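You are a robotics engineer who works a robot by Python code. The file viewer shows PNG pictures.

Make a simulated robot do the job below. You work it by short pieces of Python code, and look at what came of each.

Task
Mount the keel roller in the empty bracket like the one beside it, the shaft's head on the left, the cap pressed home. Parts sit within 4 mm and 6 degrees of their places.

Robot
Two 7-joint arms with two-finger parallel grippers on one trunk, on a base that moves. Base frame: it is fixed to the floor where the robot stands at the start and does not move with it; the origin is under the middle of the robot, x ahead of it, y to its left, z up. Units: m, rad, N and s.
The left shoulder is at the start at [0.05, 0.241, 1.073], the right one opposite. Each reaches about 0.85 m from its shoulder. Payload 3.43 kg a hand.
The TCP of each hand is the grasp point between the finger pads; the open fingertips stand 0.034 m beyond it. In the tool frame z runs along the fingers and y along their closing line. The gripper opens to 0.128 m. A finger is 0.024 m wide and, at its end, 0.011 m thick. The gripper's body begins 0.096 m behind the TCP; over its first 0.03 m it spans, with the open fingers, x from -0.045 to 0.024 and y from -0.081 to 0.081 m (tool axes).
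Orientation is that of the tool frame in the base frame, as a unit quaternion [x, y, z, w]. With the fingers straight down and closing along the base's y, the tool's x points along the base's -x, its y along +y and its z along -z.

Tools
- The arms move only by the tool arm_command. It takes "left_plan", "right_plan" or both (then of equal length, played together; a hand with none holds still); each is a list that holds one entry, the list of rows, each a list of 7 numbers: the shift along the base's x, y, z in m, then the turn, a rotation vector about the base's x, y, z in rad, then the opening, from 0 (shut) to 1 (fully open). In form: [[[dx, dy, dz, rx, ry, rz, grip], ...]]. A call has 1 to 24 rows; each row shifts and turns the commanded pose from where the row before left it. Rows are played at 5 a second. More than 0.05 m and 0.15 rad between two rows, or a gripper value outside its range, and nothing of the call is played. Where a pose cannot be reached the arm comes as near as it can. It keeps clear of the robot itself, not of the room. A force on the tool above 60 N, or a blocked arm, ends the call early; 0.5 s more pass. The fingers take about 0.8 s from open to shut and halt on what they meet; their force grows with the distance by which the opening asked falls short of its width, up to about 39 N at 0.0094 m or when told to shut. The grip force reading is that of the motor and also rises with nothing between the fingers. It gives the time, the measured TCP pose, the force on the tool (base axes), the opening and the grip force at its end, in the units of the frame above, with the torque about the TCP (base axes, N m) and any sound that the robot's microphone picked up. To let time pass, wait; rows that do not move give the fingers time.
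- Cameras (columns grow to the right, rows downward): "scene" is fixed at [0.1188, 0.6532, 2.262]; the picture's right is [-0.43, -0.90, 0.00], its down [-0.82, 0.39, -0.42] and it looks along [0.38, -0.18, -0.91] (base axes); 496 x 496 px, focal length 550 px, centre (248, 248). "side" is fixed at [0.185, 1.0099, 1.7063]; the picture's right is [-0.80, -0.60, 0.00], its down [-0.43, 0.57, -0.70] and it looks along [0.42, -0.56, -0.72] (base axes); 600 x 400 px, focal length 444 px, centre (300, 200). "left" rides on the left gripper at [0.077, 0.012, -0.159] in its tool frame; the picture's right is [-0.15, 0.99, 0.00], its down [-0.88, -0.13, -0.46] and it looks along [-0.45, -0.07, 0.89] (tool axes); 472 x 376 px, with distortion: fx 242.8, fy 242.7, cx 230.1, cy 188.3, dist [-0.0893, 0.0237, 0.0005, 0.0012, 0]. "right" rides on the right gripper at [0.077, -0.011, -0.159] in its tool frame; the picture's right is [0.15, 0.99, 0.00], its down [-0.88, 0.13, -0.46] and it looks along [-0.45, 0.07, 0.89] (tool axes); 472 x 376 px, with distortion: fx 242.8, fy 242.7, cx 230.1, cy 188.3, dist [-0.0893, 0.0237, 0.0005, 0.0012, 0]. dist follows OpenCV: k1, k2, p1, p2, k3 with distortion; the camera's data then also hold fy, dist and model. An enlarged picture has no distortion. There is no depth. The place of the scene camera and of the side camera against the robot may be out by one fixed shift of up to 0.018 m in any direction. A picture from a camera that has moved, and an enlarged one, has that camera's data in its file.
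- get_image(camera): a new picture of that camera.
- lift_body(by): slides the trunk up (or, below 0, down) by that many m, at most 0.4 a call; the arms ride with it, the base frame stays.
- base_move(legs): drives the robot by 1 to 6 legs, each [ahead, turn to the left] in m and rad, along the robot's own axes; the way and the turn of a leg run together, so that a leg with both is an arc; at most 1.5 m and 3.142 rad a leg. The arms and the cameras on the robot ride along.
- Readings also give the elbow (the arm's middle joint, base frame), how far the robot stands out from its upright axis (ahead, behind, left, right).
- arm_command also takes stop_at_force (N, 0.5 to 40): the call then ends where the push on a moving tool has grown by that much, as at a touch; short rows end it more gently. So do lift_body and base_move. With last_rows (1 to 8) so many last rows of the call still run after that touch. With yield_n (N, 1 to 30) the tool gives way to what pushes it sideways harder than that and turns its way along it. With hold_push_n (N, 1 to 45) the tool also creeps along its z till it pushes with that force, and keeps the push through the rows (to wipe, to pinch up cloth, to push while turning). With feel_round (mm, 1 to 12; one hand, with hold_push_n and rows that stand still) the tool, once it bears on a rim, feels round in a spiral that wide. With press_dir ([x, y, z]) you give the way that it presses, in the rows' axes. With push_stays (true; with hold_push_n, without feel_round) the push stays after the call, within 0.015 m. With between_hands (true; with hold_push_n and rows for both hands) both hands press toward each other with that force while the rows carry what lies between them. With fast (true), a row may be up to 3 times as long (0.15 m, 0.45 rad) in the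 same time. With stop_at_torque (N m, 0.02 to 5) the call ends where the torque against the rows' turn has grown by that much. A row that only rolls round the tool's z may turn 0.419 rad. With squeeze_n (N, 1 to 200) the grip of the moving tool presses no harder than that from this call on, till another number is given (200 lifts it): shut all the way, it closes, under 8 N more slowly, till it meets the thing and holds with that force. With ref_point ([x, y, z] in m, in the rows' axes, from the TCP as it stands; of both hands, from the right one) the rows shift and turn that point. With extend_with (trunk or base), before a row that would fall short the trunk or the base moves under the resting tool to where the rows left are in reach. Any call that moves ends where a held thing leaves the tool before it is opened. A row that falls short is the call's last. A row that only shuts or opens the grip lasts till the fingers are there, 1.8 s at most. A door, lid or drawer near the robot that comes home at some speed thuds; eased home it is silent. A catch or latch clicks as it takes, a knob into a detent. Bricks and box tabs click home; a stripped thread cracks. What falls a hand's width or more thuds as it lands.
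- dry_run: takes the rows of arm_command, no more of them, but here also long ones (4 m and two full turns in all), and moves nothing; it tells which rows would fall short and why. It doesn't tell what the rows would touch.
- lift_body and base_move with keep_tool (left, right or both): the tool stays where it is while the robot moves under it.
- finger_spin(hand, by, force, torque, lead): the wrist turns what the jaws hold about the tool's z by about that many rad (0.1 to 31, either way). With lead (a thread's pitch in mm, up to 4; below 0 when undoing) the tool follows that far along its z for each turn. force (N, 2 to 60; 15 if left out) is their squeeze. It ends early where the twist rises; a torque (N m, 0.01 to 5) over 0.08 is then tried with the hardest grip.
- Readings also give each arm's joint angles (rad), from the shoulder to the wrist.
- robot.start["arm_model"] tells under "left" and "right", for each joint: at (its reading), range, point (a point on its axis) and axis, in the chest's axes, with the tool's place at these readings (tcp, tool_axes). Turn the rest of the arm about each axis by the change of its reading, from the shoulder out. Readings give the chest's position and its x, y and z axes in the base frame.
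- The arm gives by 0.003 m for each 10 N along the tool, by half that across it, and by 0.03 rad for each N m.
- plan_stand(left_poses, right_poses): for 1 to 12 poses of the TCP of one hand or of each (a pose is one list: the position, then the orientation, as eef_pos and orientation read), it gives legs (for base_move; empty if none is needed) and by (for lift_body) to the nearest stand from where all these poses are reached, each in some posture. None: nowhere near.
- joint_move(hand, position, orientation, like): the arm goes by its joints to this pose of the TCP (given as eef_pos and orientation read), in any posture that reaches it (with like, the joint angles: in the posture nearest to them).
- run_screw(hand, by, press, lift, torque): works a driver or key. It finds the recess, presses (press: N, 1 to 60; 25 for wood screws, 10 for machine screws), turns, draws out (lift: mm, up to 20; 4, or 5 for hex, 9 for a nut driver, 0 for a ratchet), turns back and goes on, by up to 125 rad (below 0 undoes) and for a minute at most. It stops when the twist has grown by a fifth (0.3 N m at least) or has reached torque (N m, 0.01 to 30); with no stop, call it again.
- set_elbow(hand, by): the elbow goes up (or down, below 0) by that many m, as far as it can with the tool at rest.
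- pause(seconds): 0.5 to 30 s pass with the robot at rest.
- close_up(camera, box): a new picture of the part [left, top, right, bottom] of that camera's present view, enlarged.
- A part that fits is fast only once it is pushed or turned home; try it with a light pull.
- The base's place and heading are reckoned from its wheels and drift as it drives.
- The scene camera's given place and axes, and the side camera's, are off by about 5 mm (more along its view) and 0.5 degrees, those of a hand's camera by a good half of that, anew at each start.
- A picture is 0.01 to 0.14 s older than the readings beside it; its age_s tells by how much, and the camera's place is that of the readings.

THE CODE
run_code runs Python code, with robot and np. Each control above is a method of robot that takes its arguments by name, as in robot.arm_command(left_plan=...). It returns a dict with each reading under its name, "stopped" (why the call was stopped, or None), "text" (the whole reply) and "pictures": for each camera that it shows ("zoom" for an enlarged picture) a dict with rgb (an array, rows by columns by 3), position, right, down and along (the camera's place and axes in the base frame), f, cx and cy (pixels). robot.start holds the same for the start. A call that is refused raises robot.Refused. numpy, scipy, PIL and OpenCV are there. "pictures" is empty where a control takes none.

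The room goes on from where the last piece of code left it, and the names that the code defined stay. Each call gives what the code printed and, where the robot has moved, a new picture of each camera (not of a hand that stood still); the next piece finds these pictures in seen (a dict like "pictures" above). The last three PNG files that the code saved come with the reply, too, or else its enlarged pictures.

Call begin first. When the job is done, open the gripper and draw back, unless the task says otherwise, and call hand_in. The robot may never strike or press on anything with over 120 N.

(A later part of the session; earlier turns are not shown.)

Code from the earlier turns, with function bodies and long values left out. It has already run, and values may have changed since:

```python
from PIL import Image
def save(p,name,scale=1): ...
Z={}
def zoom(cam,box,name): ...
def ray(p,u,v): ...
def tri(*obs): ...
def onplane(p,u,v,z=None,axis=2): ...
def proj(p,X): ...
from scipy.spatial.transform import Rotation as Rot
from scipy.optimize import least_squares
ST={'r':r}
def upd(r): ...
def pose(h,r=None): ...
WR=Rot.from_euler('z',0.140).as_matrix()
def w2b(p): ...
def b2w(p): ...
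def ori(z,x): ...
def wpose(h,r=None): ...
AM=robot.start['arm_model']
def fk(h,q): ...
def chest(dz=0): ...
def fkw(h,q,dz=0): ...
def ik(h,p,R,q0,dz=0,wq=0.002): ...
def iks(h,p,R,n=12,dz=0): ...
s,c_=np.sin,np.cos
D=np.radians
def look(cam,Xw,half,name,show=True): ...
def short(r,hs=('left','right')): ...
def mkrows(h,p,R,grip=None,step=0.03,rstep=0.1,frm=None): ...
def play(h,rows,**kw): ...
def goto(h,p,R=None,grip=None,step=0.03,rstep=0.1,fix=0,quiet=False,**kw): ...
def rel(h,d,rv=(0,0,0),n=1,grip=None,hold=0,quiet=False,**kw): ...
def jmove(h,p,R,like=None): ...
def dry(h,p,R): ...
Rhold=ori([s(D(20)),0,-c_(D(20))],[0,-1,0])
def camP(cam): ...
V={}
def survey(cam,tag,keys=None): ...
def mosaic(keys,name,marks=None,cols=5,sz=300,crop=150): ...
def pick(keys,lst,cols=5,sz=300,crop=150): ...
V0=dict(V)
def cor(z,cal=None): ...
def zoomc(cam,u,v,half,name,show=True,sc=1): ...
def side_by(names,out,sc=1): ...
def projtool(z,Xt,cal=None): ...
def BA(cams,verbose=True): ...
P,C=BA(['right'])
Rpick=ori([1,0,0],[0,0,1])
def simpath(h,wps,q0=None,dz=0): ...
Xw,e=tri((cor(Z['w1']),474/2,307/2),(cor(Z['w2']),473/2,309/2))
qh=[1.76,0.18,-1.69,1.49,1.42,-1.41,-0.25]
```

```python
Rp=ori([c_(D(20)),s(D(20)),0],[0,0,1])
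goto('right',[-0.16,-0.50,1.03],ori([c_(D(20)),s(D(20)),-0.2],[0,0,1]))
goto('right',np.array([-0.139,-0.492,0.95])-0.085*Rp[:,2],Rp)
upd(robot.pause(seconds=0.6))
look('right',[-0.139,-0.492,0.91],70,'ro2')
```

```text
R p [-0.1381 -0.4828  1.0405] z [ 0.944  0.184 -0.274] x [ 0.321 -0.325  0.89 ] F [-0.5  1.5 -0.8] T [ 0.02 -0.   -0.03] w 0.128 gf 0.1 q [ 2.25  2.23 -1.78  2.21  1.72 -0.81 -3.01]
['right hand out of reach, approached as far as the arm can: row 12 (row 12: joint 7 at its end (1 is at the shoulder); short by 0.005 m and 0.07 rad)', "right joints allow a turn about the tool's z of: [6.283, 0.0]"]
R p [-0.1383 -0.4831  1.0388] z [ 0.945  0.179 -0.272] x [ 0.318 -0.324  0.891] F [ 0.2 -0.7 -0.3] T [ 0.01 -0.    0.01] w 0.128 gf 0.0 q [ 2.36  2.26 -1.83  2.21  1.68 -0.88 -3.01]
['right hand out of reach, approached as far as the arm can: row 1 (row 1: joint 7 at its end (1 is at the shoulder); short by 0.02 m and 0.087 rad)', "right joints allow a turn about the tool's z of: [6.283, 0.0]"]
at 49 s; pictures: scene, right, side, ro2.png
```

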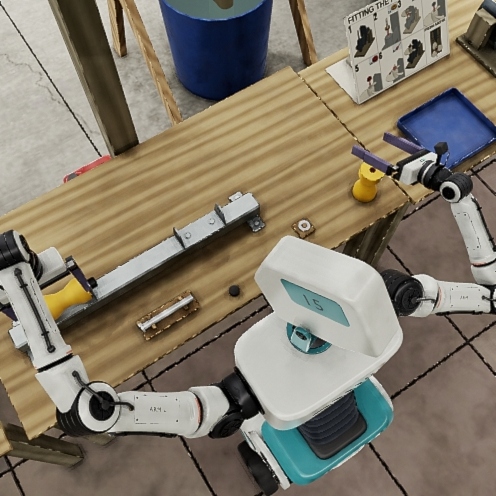

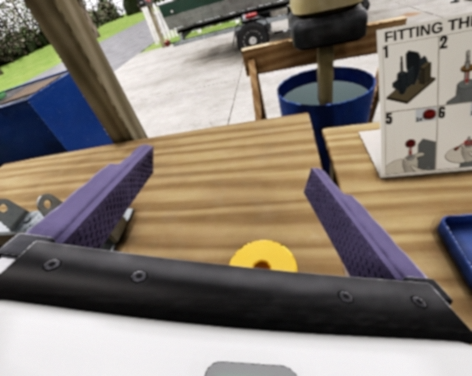

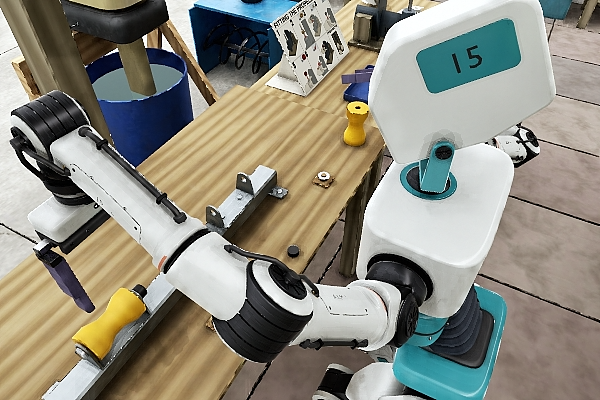

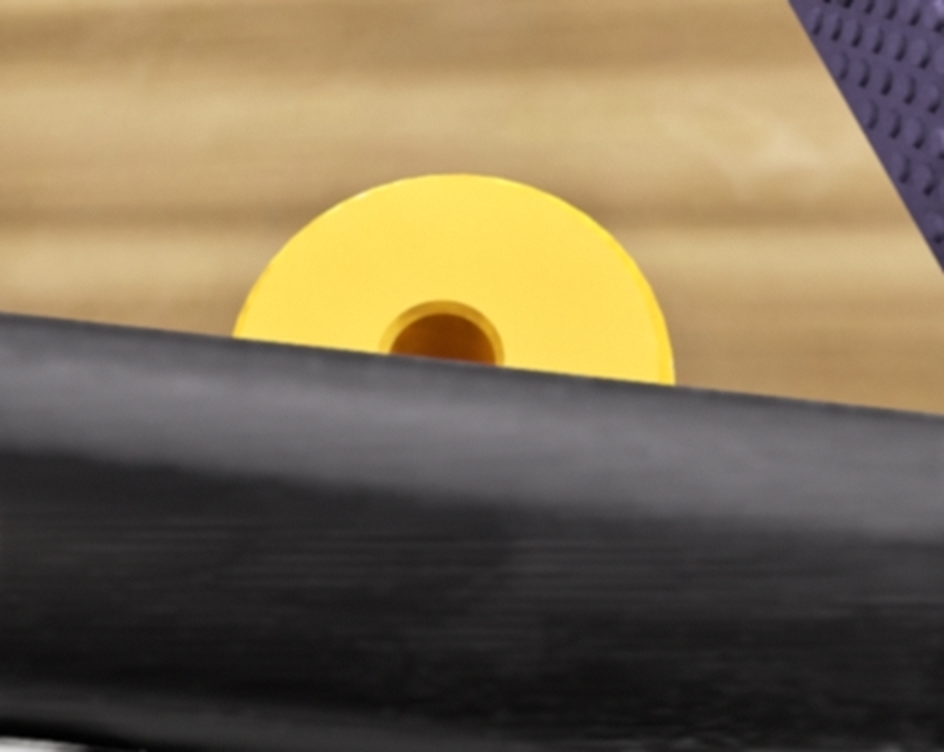

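```python
def jsim(h,p,R,like):
    q1,e,m=ik(h,np.array(p),R,np.array(like,float),wq=0.0003);q0=np.array(ST['r'][h+'_joint angles'])
    print('target',q1.round(2),'err',round(e,4),'margin',round(m,2))
    for t in np.linspace(0,1,7):
        a,b,pts=fkw(h,q0+(q1-q0)*t);print('  ',a.round(3),b[:,2].round(2),b[:,0].round(2),'wrist',pts[5].round(2),'elbow',pts[3].round(2))
    return q1
q1=jsim('right',[-0.22,-0.52,1.07],Rp,[1.3,2.1,-1.8,1.9,0.5,0.7,-2.3])
jmove('right',[-0.22,-0.52,1.07],Rp,q1)
```

```text
target [ 1.6   2.42 -1.59  2.01 -0.04  0.77 -1.55] err 0.0 margin 0.15
   [-0.138 -0.482  1.039] [ 0.95  0.18 -0.27] [ 0.32 -0.33  0.89] wrist [-0.36 -0.52  1.1 ] elbow [-0.61 -0.49  0.94]
   [-0.137 -0.564  1.059] [ 0.99 -0.11 -0.13] [ 0.08 -0.39  0.92] wrist [-0.37 -0.54  1.09] elbow [-0.63 -0.49  0.96]
   [-0.155 -0.616  1.092] [ 0.96 -0.27  0.06] [-0.15 -0.33  0.93] wrist [-0.38 -0.55  1.08] elbow [-0.65 -0.48  0.97]
   [-0.174 -0.628  1.125] [ 0.94 -0.26  0.23] [-0.29 -0.21  0.93] wrist [-0.4  -0.57  1.07] elbow [-0.67 -0.48  0.99]
   [-0.188 -0.605  1.14 ] [ 0.94 -0.11  0.31] [-0.32 -0.12  0.94] wrist [-0.41 -0.58  1.07] elbow [-0.69 -0.47  1.01]
   [-0.199 -0.563  1.123] [0.96 0.12 0.24] [-0.23 -0.06  0.97] wrist [-0.43 -0.59  1.07] elbow [-0.7  -0.47  1.04]
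   [-0.22 -0.52  1.07] [ 0.94  0.34 -0.  ] [0. 0. 1.] wrist [-0.44 -0.6   1.07] elbow [-0.71 -0.46  1.07]
R p [-0.2207 -0.5194  1.0678] z [ 0.938  0.346 -0.001] x [ 0.002 -0.001  1.   ] F [-0.7 -0.  -0.1] T [ 0.    0.01 -0.02] w 0.128 gf 0.0 q [ 1.59  2.42 -1.57  2.01 -0.02  0.76 -1.55]
at 52 s; pictures: scene, right, side
```

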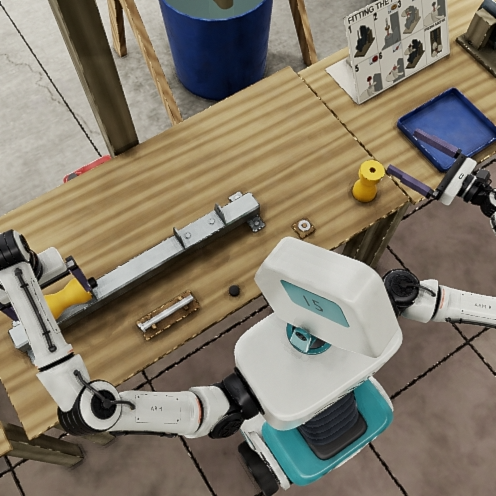

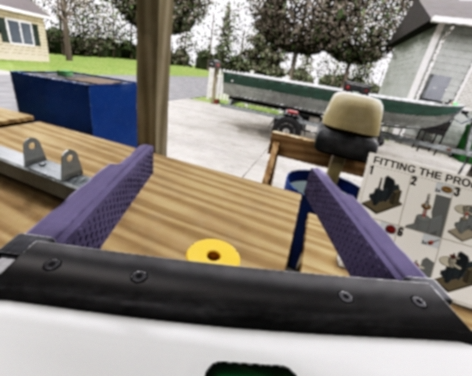

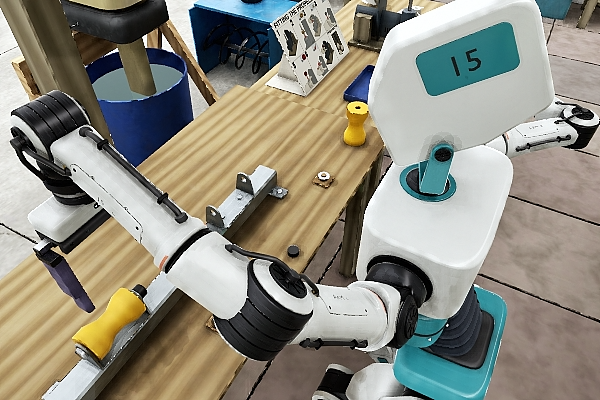

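```python
look('right',[-0.139,-0.492,0.925],45,'ro3',show=False)
goto('right',np.array([-0.139,-0.492,0.92])-0.085*Rp[:,2],Rp)
upd(robot.pause(seconds=0.6))
look('right',[-0.139,-0.492,0.875],100,'ro4')
look('right',[-0.139,-0.492,0.925],45,'ro5',show=False)
side_by(['ro3','ro5'],'m.png',1.5)
```

```text
R p [-0.2189 -0.5217  0.9212] z [0.94  0.342 0.001] x [ 0.    -0.003  1.   ] F [ 0.4 -0.6 -0.4] T [ 0.05  0.01 -0.01] w 0.128 gf 0.0 q [ 1.86  2.41 -2.1   1.88 -0.08  0.81 -1.9 ]
["right joints allow a turn about the tool's z of: [5.76, -1.396]"]
at 54 s; pictures: scene, right, side, ro4.png, m.png
```

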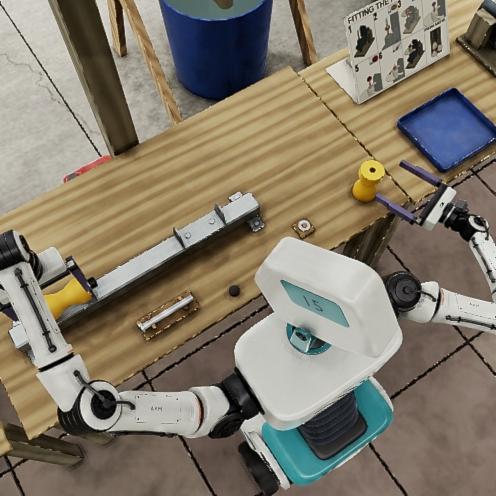

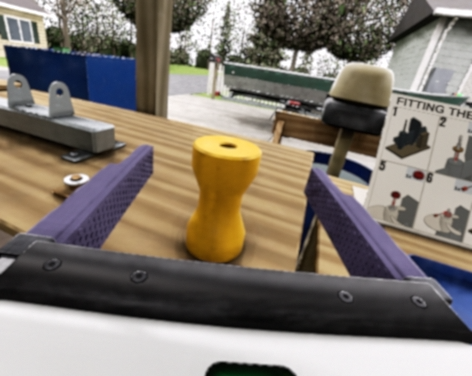

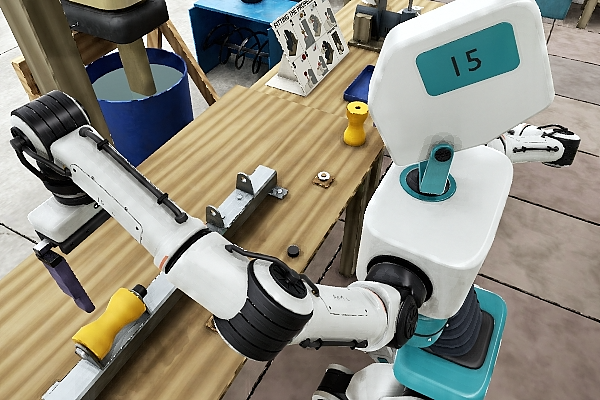

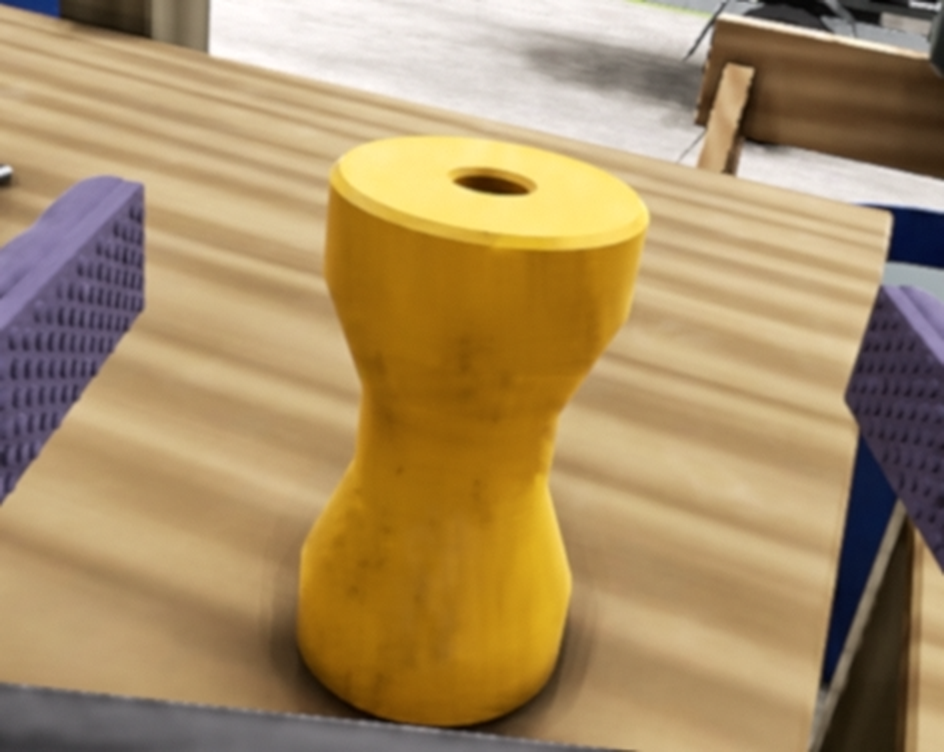

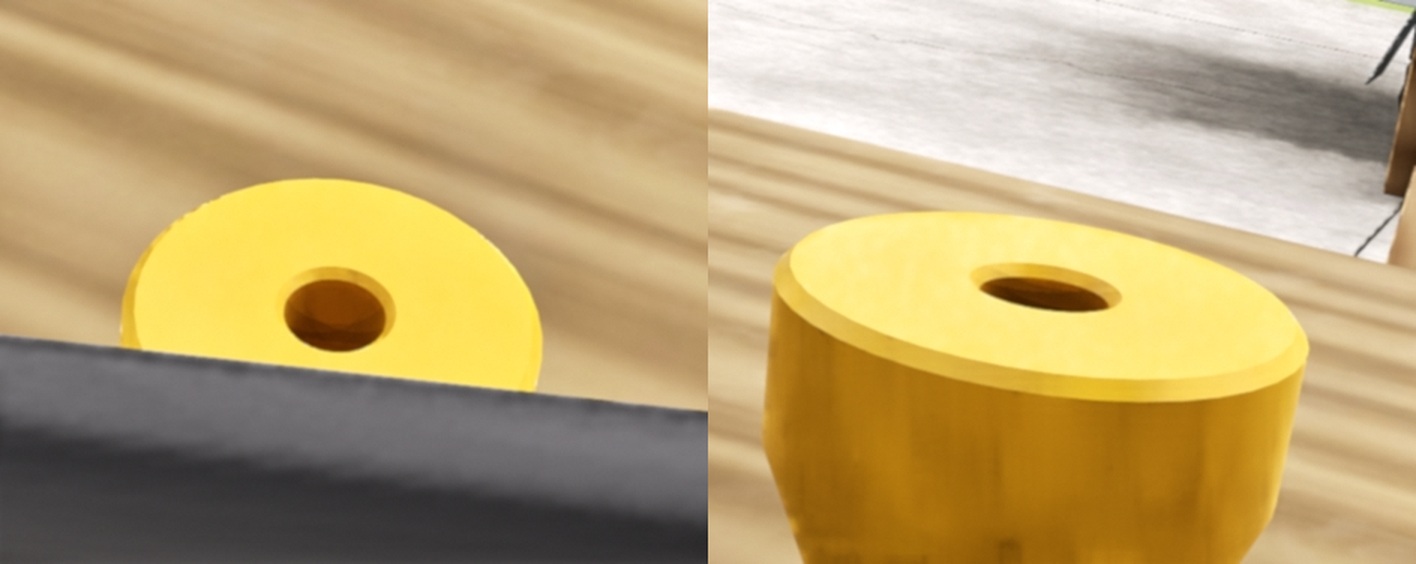

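```python
import cv2
Xr,e=tri((cor(Z['ro1']),597/2-.25,404/2-.25),(cor(Z['ro3']),336/1.5,309/1.5),(cor(Z['ro5']),(1045-708)/1.5,287/1.5));Xr=b2w(Xr);print(Xr,e)
def circ(c,ax,rad,n=48):
    ax=np.array(ax,float)/np.linalg.norm(ax);u=np.cross(ax,[0.3,0.5,0.8]);u/=np.linalg.norm(u);v=np.cross(ax,u)
    t=np.linspace(0,2*np.pi,n,endpoint=False);return np.array(c)+rad*(np.outer(np.cos(t),u)+np.outer(np.sin(t),v))
def overlay(z,sets,name=None,sc=2):
    zz=cor(z);im=cv2.resize(np.asarray(z['rgb']).astype(np.uint8),None,fx=sc,fy=sc,interpolation=cv2.INTER_CUBIC)
    cols=[(255,0,0),(0,200,0),(0,80,255),(255,0,255),(0,255,255)]
    for i,P_ in enumerate(sets):
        for X in np.atleast_2d(P_):
            uv=proj(zz,w2b(X))*sc-0.5
            if np.all(np.abs(uv)<5000): cv2.circle(im,(int(uv[0]*16),int(uv[1]*16)),20,cols[i%5],-1,cv2.LINE_AA,4)
    if name: Image.fromarray(im).save(name)
    return im
def axdist(z,u,v,c,ax):
    o,d=ray(cor(z),u,v);o=b2w(o);d=WR.T@d;ax=np.array(ax,float);n=np.cross(d,ax);n/=np.linalg.norm(n)
    t=np.linalg.solve(np.column_stack([d,-ax,n]),np.array(c)-o);return round(t[2],4),round(t[1],4)
for uv in[(330,180),(326,280),(362,385),(355,460),(302,550),(298,630),(649,218),(630,315),(558,415),(548,478),(571,580),(564,650)]:
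    print(uv,axdist(Z['ro4'],uv[0]/2,uv[1]/2,Xr,[0,0,1]))
L=0.125
overlay(Z['ro4'],[circ(Xr,[0,0,1],0.0102),circ(Xr-[0,0,0.002],[0,0,1],0.034),circ(Xr-[0,0,L-0.002],[0,0,1],0.034),circ(Xr-[0,0,L/2],[0,0,1],0.023)],'m.png')
```

```text
[-0.1383 -0.4874  0.926 ] [0.0008, 0.0007, 0.001]
(330, 180) (np.float64(0.0354), np.float64(-0.0029))
(326, 280) (np.float64(0.0346), np.float64(-0.0261))
(362, 385) (np.float64(0.0244), np.float64(-0.0524))
(355, 460) (np.float64(0.0243), np.float64(-0.0733))
(302, 550) (np.float64(0.0354), np.float64(-0.1001))
(298, 630) (np.float64(0.0349), np.float64(-0.1261))
(649, 218) (np.float64(-0.0342), np.float64(-0.0009))
(630, 315) (np.float64(-0.0345), np.float64(-0.0237))
(558, 415) (np.float64(-0.0228), np.float64(-0.053))
(548, 478) (np.float64(-0.0233), np.float64(-0.0707))
(571, 580) (np.float64(-0.0339), np.float64(-0.0981))
(564, 650) (np.float64(-0.0359), np.float64(-0.1203))
at 54 s; pictures: m.png
```

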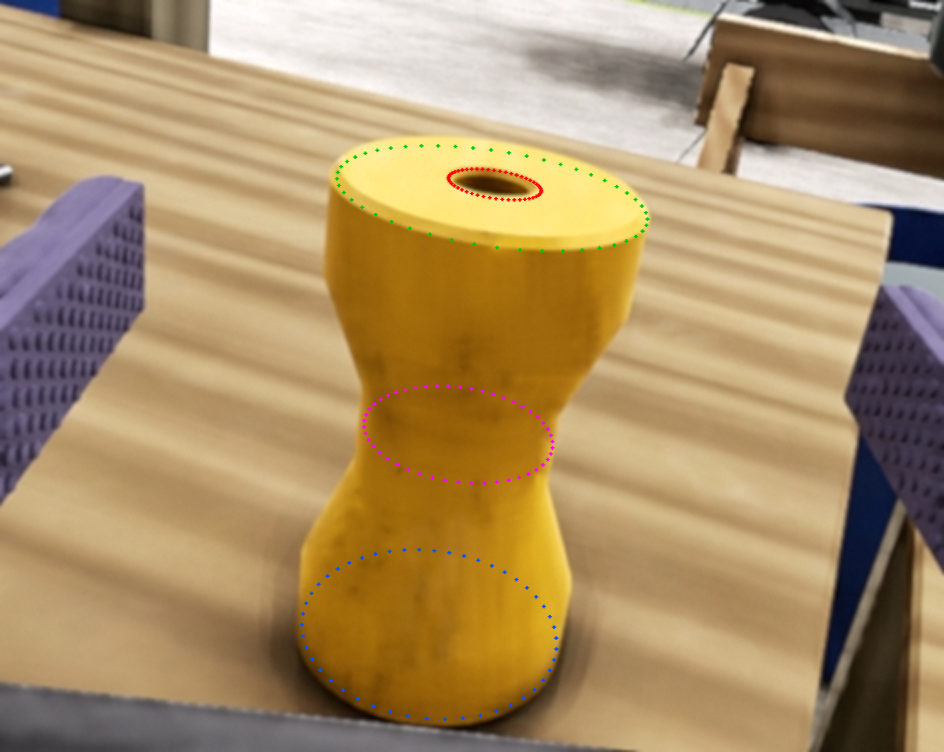

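```python
Lins=ori([0,-s(D(40)),-c_(D(40))],[0,-c_(D(40)),s(D(40))])
Ldown=ori([0,0,-1],[-1,0,0])
q1=jsim('left',[-0.03,0.40,1.12],Ldown,[1.5,1.2,-1.3,1.5,1.9,-1.6,0.5])
```

```text
target [ 2.31  0.74 -1.96  0.96  1.93 -1.99  0.19] err 0.0 margin 0.02
   [-0.121  0.412  1.191] [ 0.  0. -1.] [-1.    0.01 -0.  ] wrist [-0.12  0.41  1.43] elbow [-0.39  0.43  1.3 ]
   [-0.21   0.558  1.168] [ 0.15 -0.18 -0.97] [-0.93 -0.36 -0.08] wrist [-0.25  0.6   1.4 ] elbow [-0.48  0.5   1.25]
   [-0.245  0.611  1.065] [ 0.22 -0.41 -0.88] [-0.87 -0.5   0.02] wrist [-0.3   0.71  1.27] elbow [-0.51  0.54  1.15]
   [-0.197  0.577  0.974] [ 0.15 -0.6  -0.78] [-0.91 -0.4   0.14] wrist [-0.23  0.72  1.16] elbow [-0.47  0.55  1.08]
   [-0.116  0.497  0.955] [-0.01 -0.62 -0.78] [-0.97 -0.19  0.16] wrist [-0.11  0.64  1.14] elbow [-0.38  0.53  1.07]
   [-0.053  0.426  1.008] [-0.1  -0.41 -0.91] [-0.99 -0.02  0.11] wrist [-0.03  0.52  1.22] elbow [-0.31  0.49  1.12]
   [-0.03  0.4   1.12] [ 0.  0. -1.] [-1. -0. -0.] wrist [-0.03  0.4   1.36] elbow [-0.3   0.43  1.23]
at 54 s; pictures: none, as the robot has not moved
```

```python
q1=jsim('left',[-0.15,0.28,1.17],Lins,[1.5,1.2,-1.3,1.8,1.9,-1.4,2.3])
q2=jsim('left',[-0.15,0.28,1.17],ori([0,-0.5,-0.866],[-1,0,0]),[1.5,1.2,-1.3,1.8,1.9,-1.4,0.6])
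```

```text
target [ 2.16  1.15 -1.42  1.48  2.45 -1.86  2.34] err 0.0 margin 0.15
   [-0.121  0.412  1.191] [ 0.  0. -1.] [-1.    0.01 -0.  ] wrist [-0.12  0.41  1.43] elbow [-0.39  0.43  1.3 ]
   [-0.195  0.503  1.194] [ 0.16 -0.17 -0.97] [-0.84 -0.54 -0.05] wrist [-0.23  0.54  1.42] elbow [-0.48  0.48  1.26]
   [-0.233  0.539  1.148] [ 0.28 -0.39 -0.87] [-0.57 -0.8   0.18] wrist [-0.3   0.63  1.35] elbow [-0.53  0.52  1.19]
   [-0.217  0.519  1.102] [ 0.31 -0.61 -0.73] [-0.39 -0.78  0.49] wrist [-0.29  0.66  1.27] elbow [-0.52  0.54  1.12]
   [-0.175  0.453  1.094] [ 0.21 -0.75 -0.63] [-0.27 -0.66  0.7 ] wrist [-0.23  0.63  1.24] elbow [-0.47  0.55  1.08]
   [-0.147  0.364  1.126] [ 0.07 -0.77 -0.64] [-0.15 -0.64  0.75] wrist [-0.16  0.54  1.28] elbow [-0.4   0.54  1.09]
   [-0.15  0.28  1.17] [ 0.   -0.64 -0.77] [-0.   -0.77  0.64] wrist [-0.15  0.43  1.35] elbow [-0.36  0.51  1.15]
target [ 2.25  1.07 -1.48  1.47  2.37 -1.94  0.8 ] err 0.0 margin 0.07
   [-0.121  0.412  1.191] [ 0.  0. -1.] [-1.    0.01 -0.  ] wrist [-0.12  0.41  1.43] elbow [-0.39  0.43  1.3 ]
   [-0.201  0.509  1.191] [ 0.16 -0.17 -0.97] [-0.94 -0.32 -0.1 ] wrist [-0.24  0.55  1.42] elbow [-0.48  0.48  1.26]
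   [-0.238  0.545  1.138] [ 0.27 -0.4  -0.88] [-0.88 -0.48 -0.05] wrist [-0.3   0.64  1.34] elbow [-0.53  0.52  1.18]
   [-0.217  0.519  1.09 ] [ 0.27 -0.62 -0.74] [-0.9  -0.44  0.05] wrist [-0.28  0.66  1.26] elbow [-0.51  0.55  1.11]
   [-0.172  0.447  1.085] [ 0.16 -0.73 -0.67] [-0.96 -0.28  0.08] wrist [-0.21  0.62  1.24] elbow [-0.45  0.55  1.08]
   [-0.144  0.357  1.121] [ 0.03 -0.69 -0.72] [-0.99 -0.09  0.06] wrist [-0.15  0.52  1.29] elbow [-0.38  0.53  1.1 ]
   [-0.15  0.28  1.17] [ 0.   -0.5  -0.87] [-1. -0. -0.] wrist [-0.15  0.4   1.37] elbow [-0.35  0.5   1.18]
at 54 s; pictures: none, as the robot has not moved
```

```python
jmove('left',[-0.15,0.28,1.17],ori([0,-0.5,-0.866],[-1,0,0]),q2)
goto('left',[-0.01,0.42,1.02],ori([0.2,0,-1],[-1,0,0]));upd(robot.pause(seconds=0.6))
look('left',[0,0.455,0.911],110,'ms1')
look('left',[0,0.385,0.911],39,'ms2')
look('left',[0,0.53,0.911],39,'ms3')
```

```text
Traceback (most recent call last):
  File "code26", line 2, in <module>
    jmove('left',[-0.15,0.28,1.17],ori([0,-0.5,-0.866],[-1,0,0]),q2)
    ~~~~~^^^^^^^^^^^^^^^^^^^^^^^^^^^^^^^^^^^^^^^^^^^^^^^^^^^^^^^^^^^
  File "code9", line 38, in jmove
    r=upd(robot.joint_move(**kw));short(r,[h]);return r
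          ~~~~~~~~~~~~~~~~^^^^^^
Refused: it found no way there; nothing moved
at 54 s; pictures: scene, side
```

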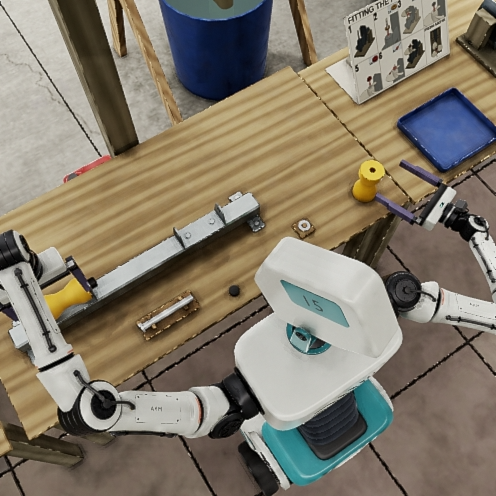

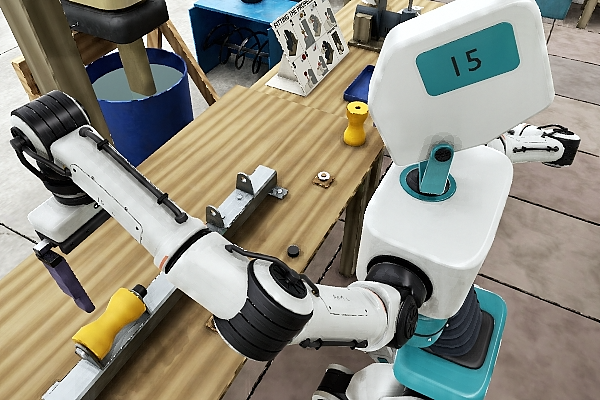

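```python
Rt=ori([0,-0.6,-0.8],[-1,0,0])
q2=jsim('left',[-0.17,0.33,1.07],Rt,[1.3,1.3,-1.2,1.8,1.9,-1.4,0.6])
try: jmove('left',[-0.17,0.33,1.07],Rt,q2)
except robot.Refused as e: print(e)
```

```text
target [ 1.87  1.4  -1.3   1.69  2.33 -1.82  0.61] err 0.0 margin 0.18
   [-0.121  0.412  1.191] [ 0.  0. -1.] [-1.    0.01 -0.  ] wrist [-0.12  0.41  1.43] elbow [-0.39  0.43  1.3 ]
   [-0.189  0.493  1.19 ] [ 0.11 -0.1  -0.99] [-0.96 -0.25 -0.08] wrist [-0.22  0.52  1.42] elbow [-0.47  0.47  1.27]
   [-0.233  0.531  1.146] [ 0.2  -0.27 -0.94] [-0.91 -0.4  -0.08] wrist [-0.28  0.59  1.37] elbow [-0.53  0.51  1.22]
   [-0.237  0.523  1.093] [ 0.23 -0.45 -0.86] [-0.9  -0.43 -0.02] wrist [-0.29  0.63  1.3 ] elbow [-0.54  0.53  1.15]
   [-0.211  0.475  1.058] [ 0.19 -0.59 -0.78] [-0.94 -0.33  0.02] wrist [-0.26  0.62  1.24] elbow [-0.51  0.55  1.1 ]
   [-0.182  0.404  1.054] [ 0.09 -0.65 -0.75] [-0.98 -0.17  0.02] wrist [-0.2   0.56  1.23] elbow [-0.46  0.55  1.08]
   [-0.17  0.33  1.07] [ 0.  -0.6 -0.8] [-1. -0. -0.] wrist [-0.17  0.47  1.26] elbow [-0.41  0.54  1.1 ]
L p [-0.1706  0.3304  1.071 ] z [ 0.001 -0.601 -0.799] x [-1.     0.002 -0.002] F [-0.3  0.6  0.7] T [-0.01  0.01  0.04] w 0.128 gf 0.0 q [ 1.6   1.39 -1.01  1.71  2.29 -1.84  0.62]
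at 59 s; pictures: scene, right, left, side
```

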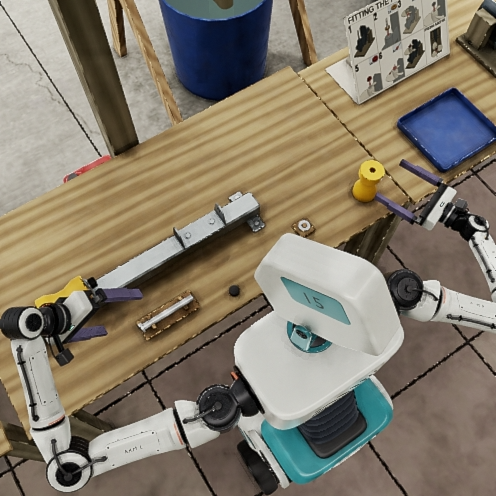

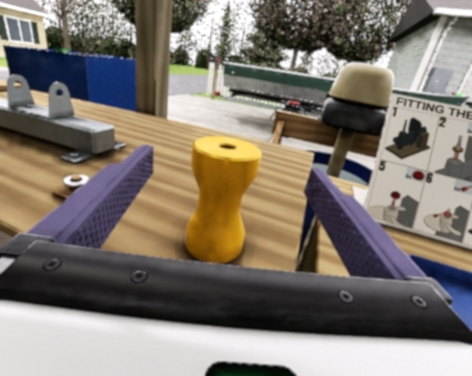

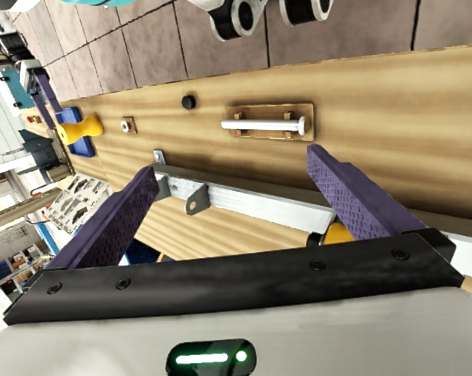

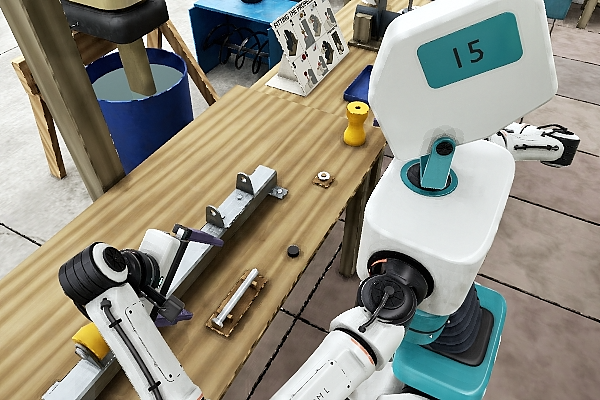

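```python
print(ST['r']['robot x, y, heading'],ST['r']['chest position'])
look('left',[-0.153,0.21,0.826],55,'sh1',show=False)
goto('left',[0.01,0.40,1.02],ori([0.2,-0.05,-1],[-1,0,0]));upd(robot.pause(seconds=0.6))
look('left',[0,0.455,0.911],110,'ms1')
look('left',[0,0.385,0.911],39,'ms2')
save(Z['sh1'],'sh1.png',2)
```

```text
[0.2847, 0.4003, 0.133] [0.2879, 0.3995, 1.0776]
L p [0.0105 0.3999 1.0191] z [ 0.19  -0.046 -0.981] x [-0.982 -0.013 -0.19 ] F [ 1.1 -0.3 -0.6] T [-0.01  0.01  0.02] w 0.128 gf 0.0 q [ 1.75  0.97 -1.28  1.3   1.53 -1.83  0.34]
["left joints allow a turn about the tool's z of: [3.316, -2.618]"]
at 61 s; pictures: scene, right, left, side, ms1.png, ms2.png, sh1.png
```

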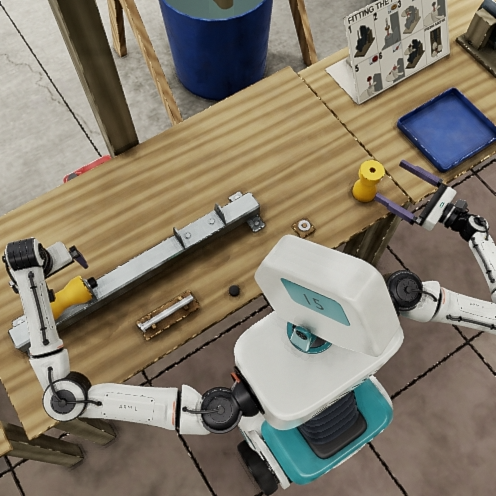

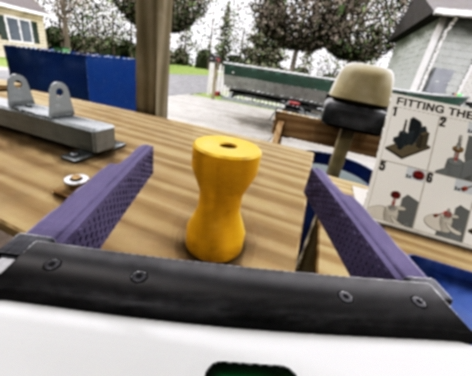

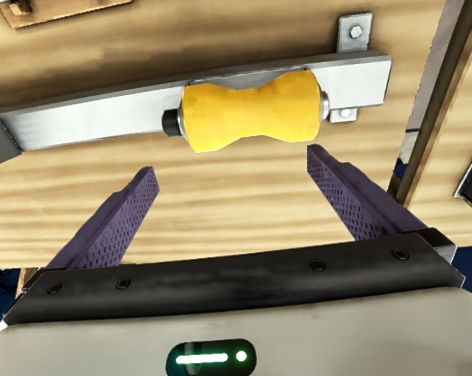

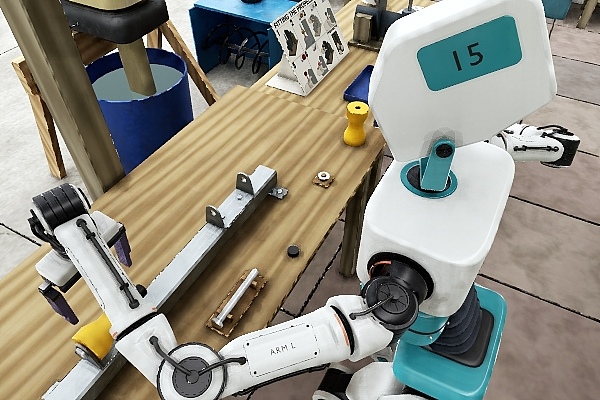

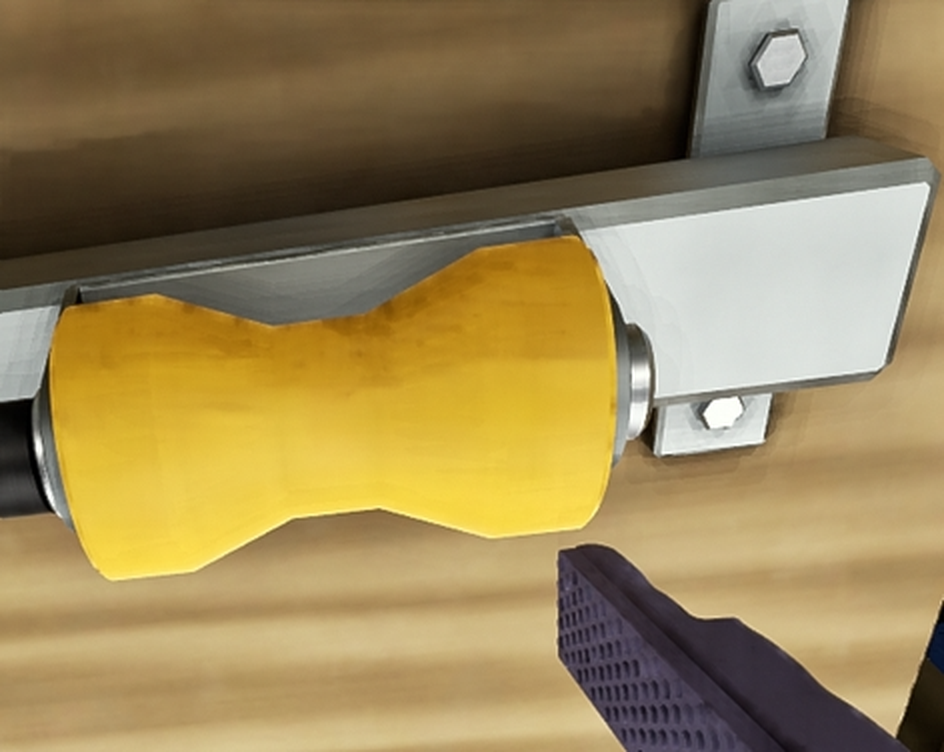

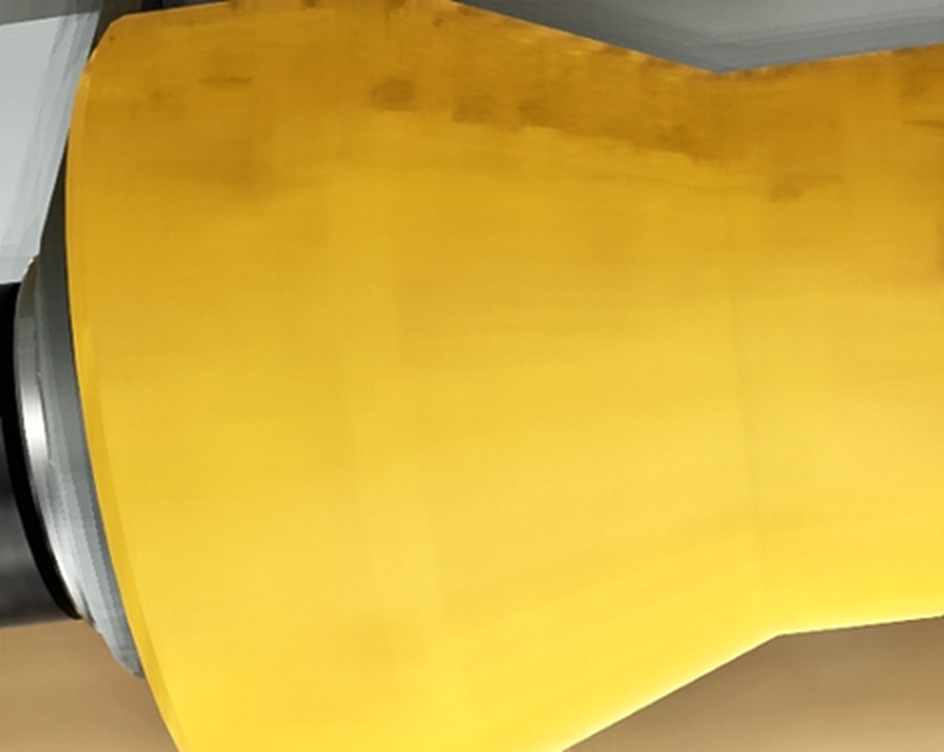

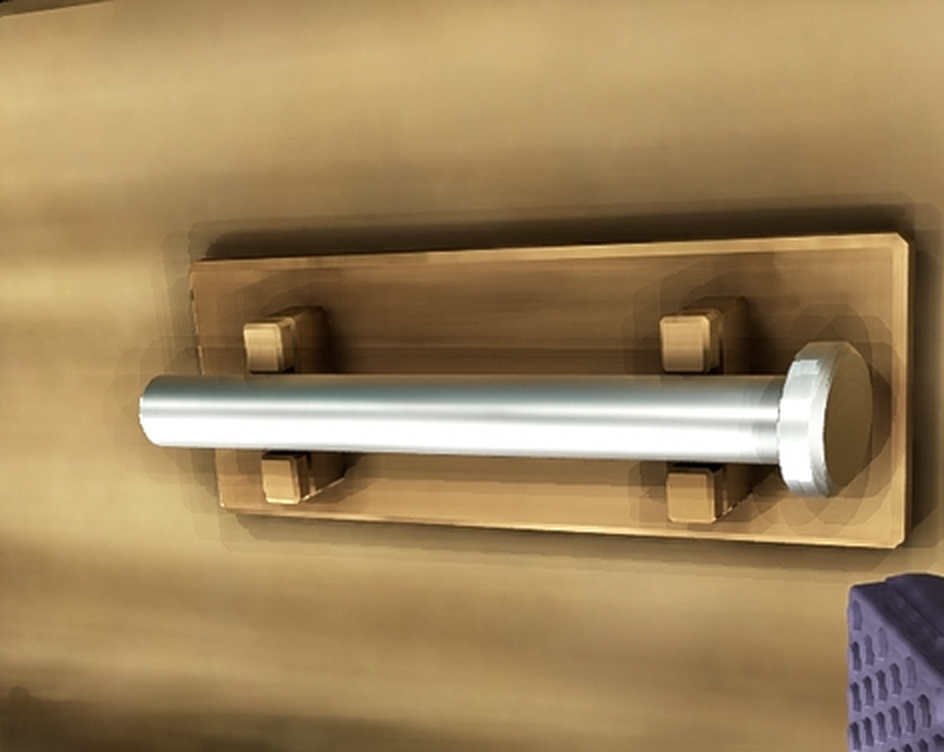

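```python
goto('left',[0.0,0.315,1.0],ori([0.2,-0.05,-1],[-1,0,0]));upd(robot.pause(seconds=0.6))
look('left',[0,0.335,0.911],45,'ms3')
FE={'bR':P['bR'],'bL':P['bL'],'hR':(P['hRo']+P['hRi'])/2,'hL':(P['hLo']+P['hLi'])/2,'bF':P['bF']}
V0.update(V);V.clear()
zoomc('left',146,185,39,'fd',False);zoomc('left',320,160,39,'fe',False)
goto('left',[-0.01,0.03,1.0],ori([0.2,-0.1,-1],[-1,0,0]));upd(robot.pause(seconds=0.6));survey('left','L1')
goto('left',[-0.01,0.12,0.99],ori([0.1,-0.35,-1],[0,1,0]));upd(robot.pause(seconds=0.6));survey('left','L2')
goto('left',[-0.04,0.10,1.0],ori([0.3,-0.4,-1],[-1,0,0]));upd(robot.pause(seconds=0.6));survey('left','L3')
goto('left',[0.0,0.13,0.99],Lins);upd(robot.pause(seconds=0.6));survey('left','L4')
goto('left',[0.0,0.19,0.96],ori([0,-0.9,-0.45],[0,0,1]));upd(robot.pause(seconds=0.6));survey('left','L5')
keys=list(V);mosaic(keys,'m.png')
side_by(['fd','fe'],'f.png')
```

```text
L p [-0.0009  0.3134  0.9995] z [ 0.2   -0.047 -0.979] x [-0.98  -0.016 -0.2  ] F [-0.3 -0.7  0.4] T [ 0.    0.02 -0.01] w 0.128 gf 0.0 q [ 1.73  0.92 -1.3   1.52  1.57 -1.78  0.62]
["left joints allow a turn about the tool's z of: [3.491, -2.269]"]
L p [-0.0055  0.0283  1.0026] z [ 0.194 -0.09  -0.977] x [-0.981 -0.022 -0.192] F [ 0.3 -0.6  0. ] T [-0.   -0.01 -0.02] w 0.128 gf 0.1 q [ 1.74  0.27 -1.32  1.39  1.54 -1.73  1.14]
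["left joints allow a turn about the tool's z of: [4.014, -1.745]"]
L p [-0.0127  0.1235  0.9891] z [ 0.093 -0.332 -0.939] x [ 0.041  0.943 -0.329] F [-0.8 -0.1 -1.1] T [0.   0.02 0.02] w 0.128 gf 0.1 q [ 1.56  0.62 -1.13  1.52  1.67 -1.68 -0.66]
["left joints allow a turn about the tool's z of: [2.269, -3.665]"]
L p [-0.0393  0.0996  0.9998] z [ 0.269 -0.362 -0.893] x [-0.963 -0.105 -0.248] F [ 0.8  0.2 -0.2] T [ 0.01 -0.01  0.02] w 0.128 gf 0.0 q [ 1.54  0.7  -1.11  1.83  1.56 -1.54  1.18]
["left joints allow a turn about the tool's z of: [4.189, -1.745]"]
L p [-0.0011  0.1294  0.9903] z [-0.002 -0.642 -0.767] x [ 0.002 -0.767  0.642] F [ 0.7 -0.1  1. ] T [ 0.03 -0.01 -0.02] w 0.128 gf 0.1 q [ 1.48  0.73 -1.11  1.39  1.97 -1.51  2.29]
["left joints allow a turn about the tool's z of: [5.236, -0.698]"]
L p [0.0002 0.192  0.9594] z [ 0.009 -0.896 -0.444] x [ 0.001 -0.444  0.896] F [-0.3  0.1  0.1] T [-0.02  0.   -0.06] w 0.128 gf 0.1 q [ 1.15  0.9  -0.91  1.31  2.27 -1.41  1.91]
["left joints allow a turn about the tool's z of: [5.061, -1.222]"]
at 81 s; pictures: scene, left, side, ms3.png, m.png, f.png
```

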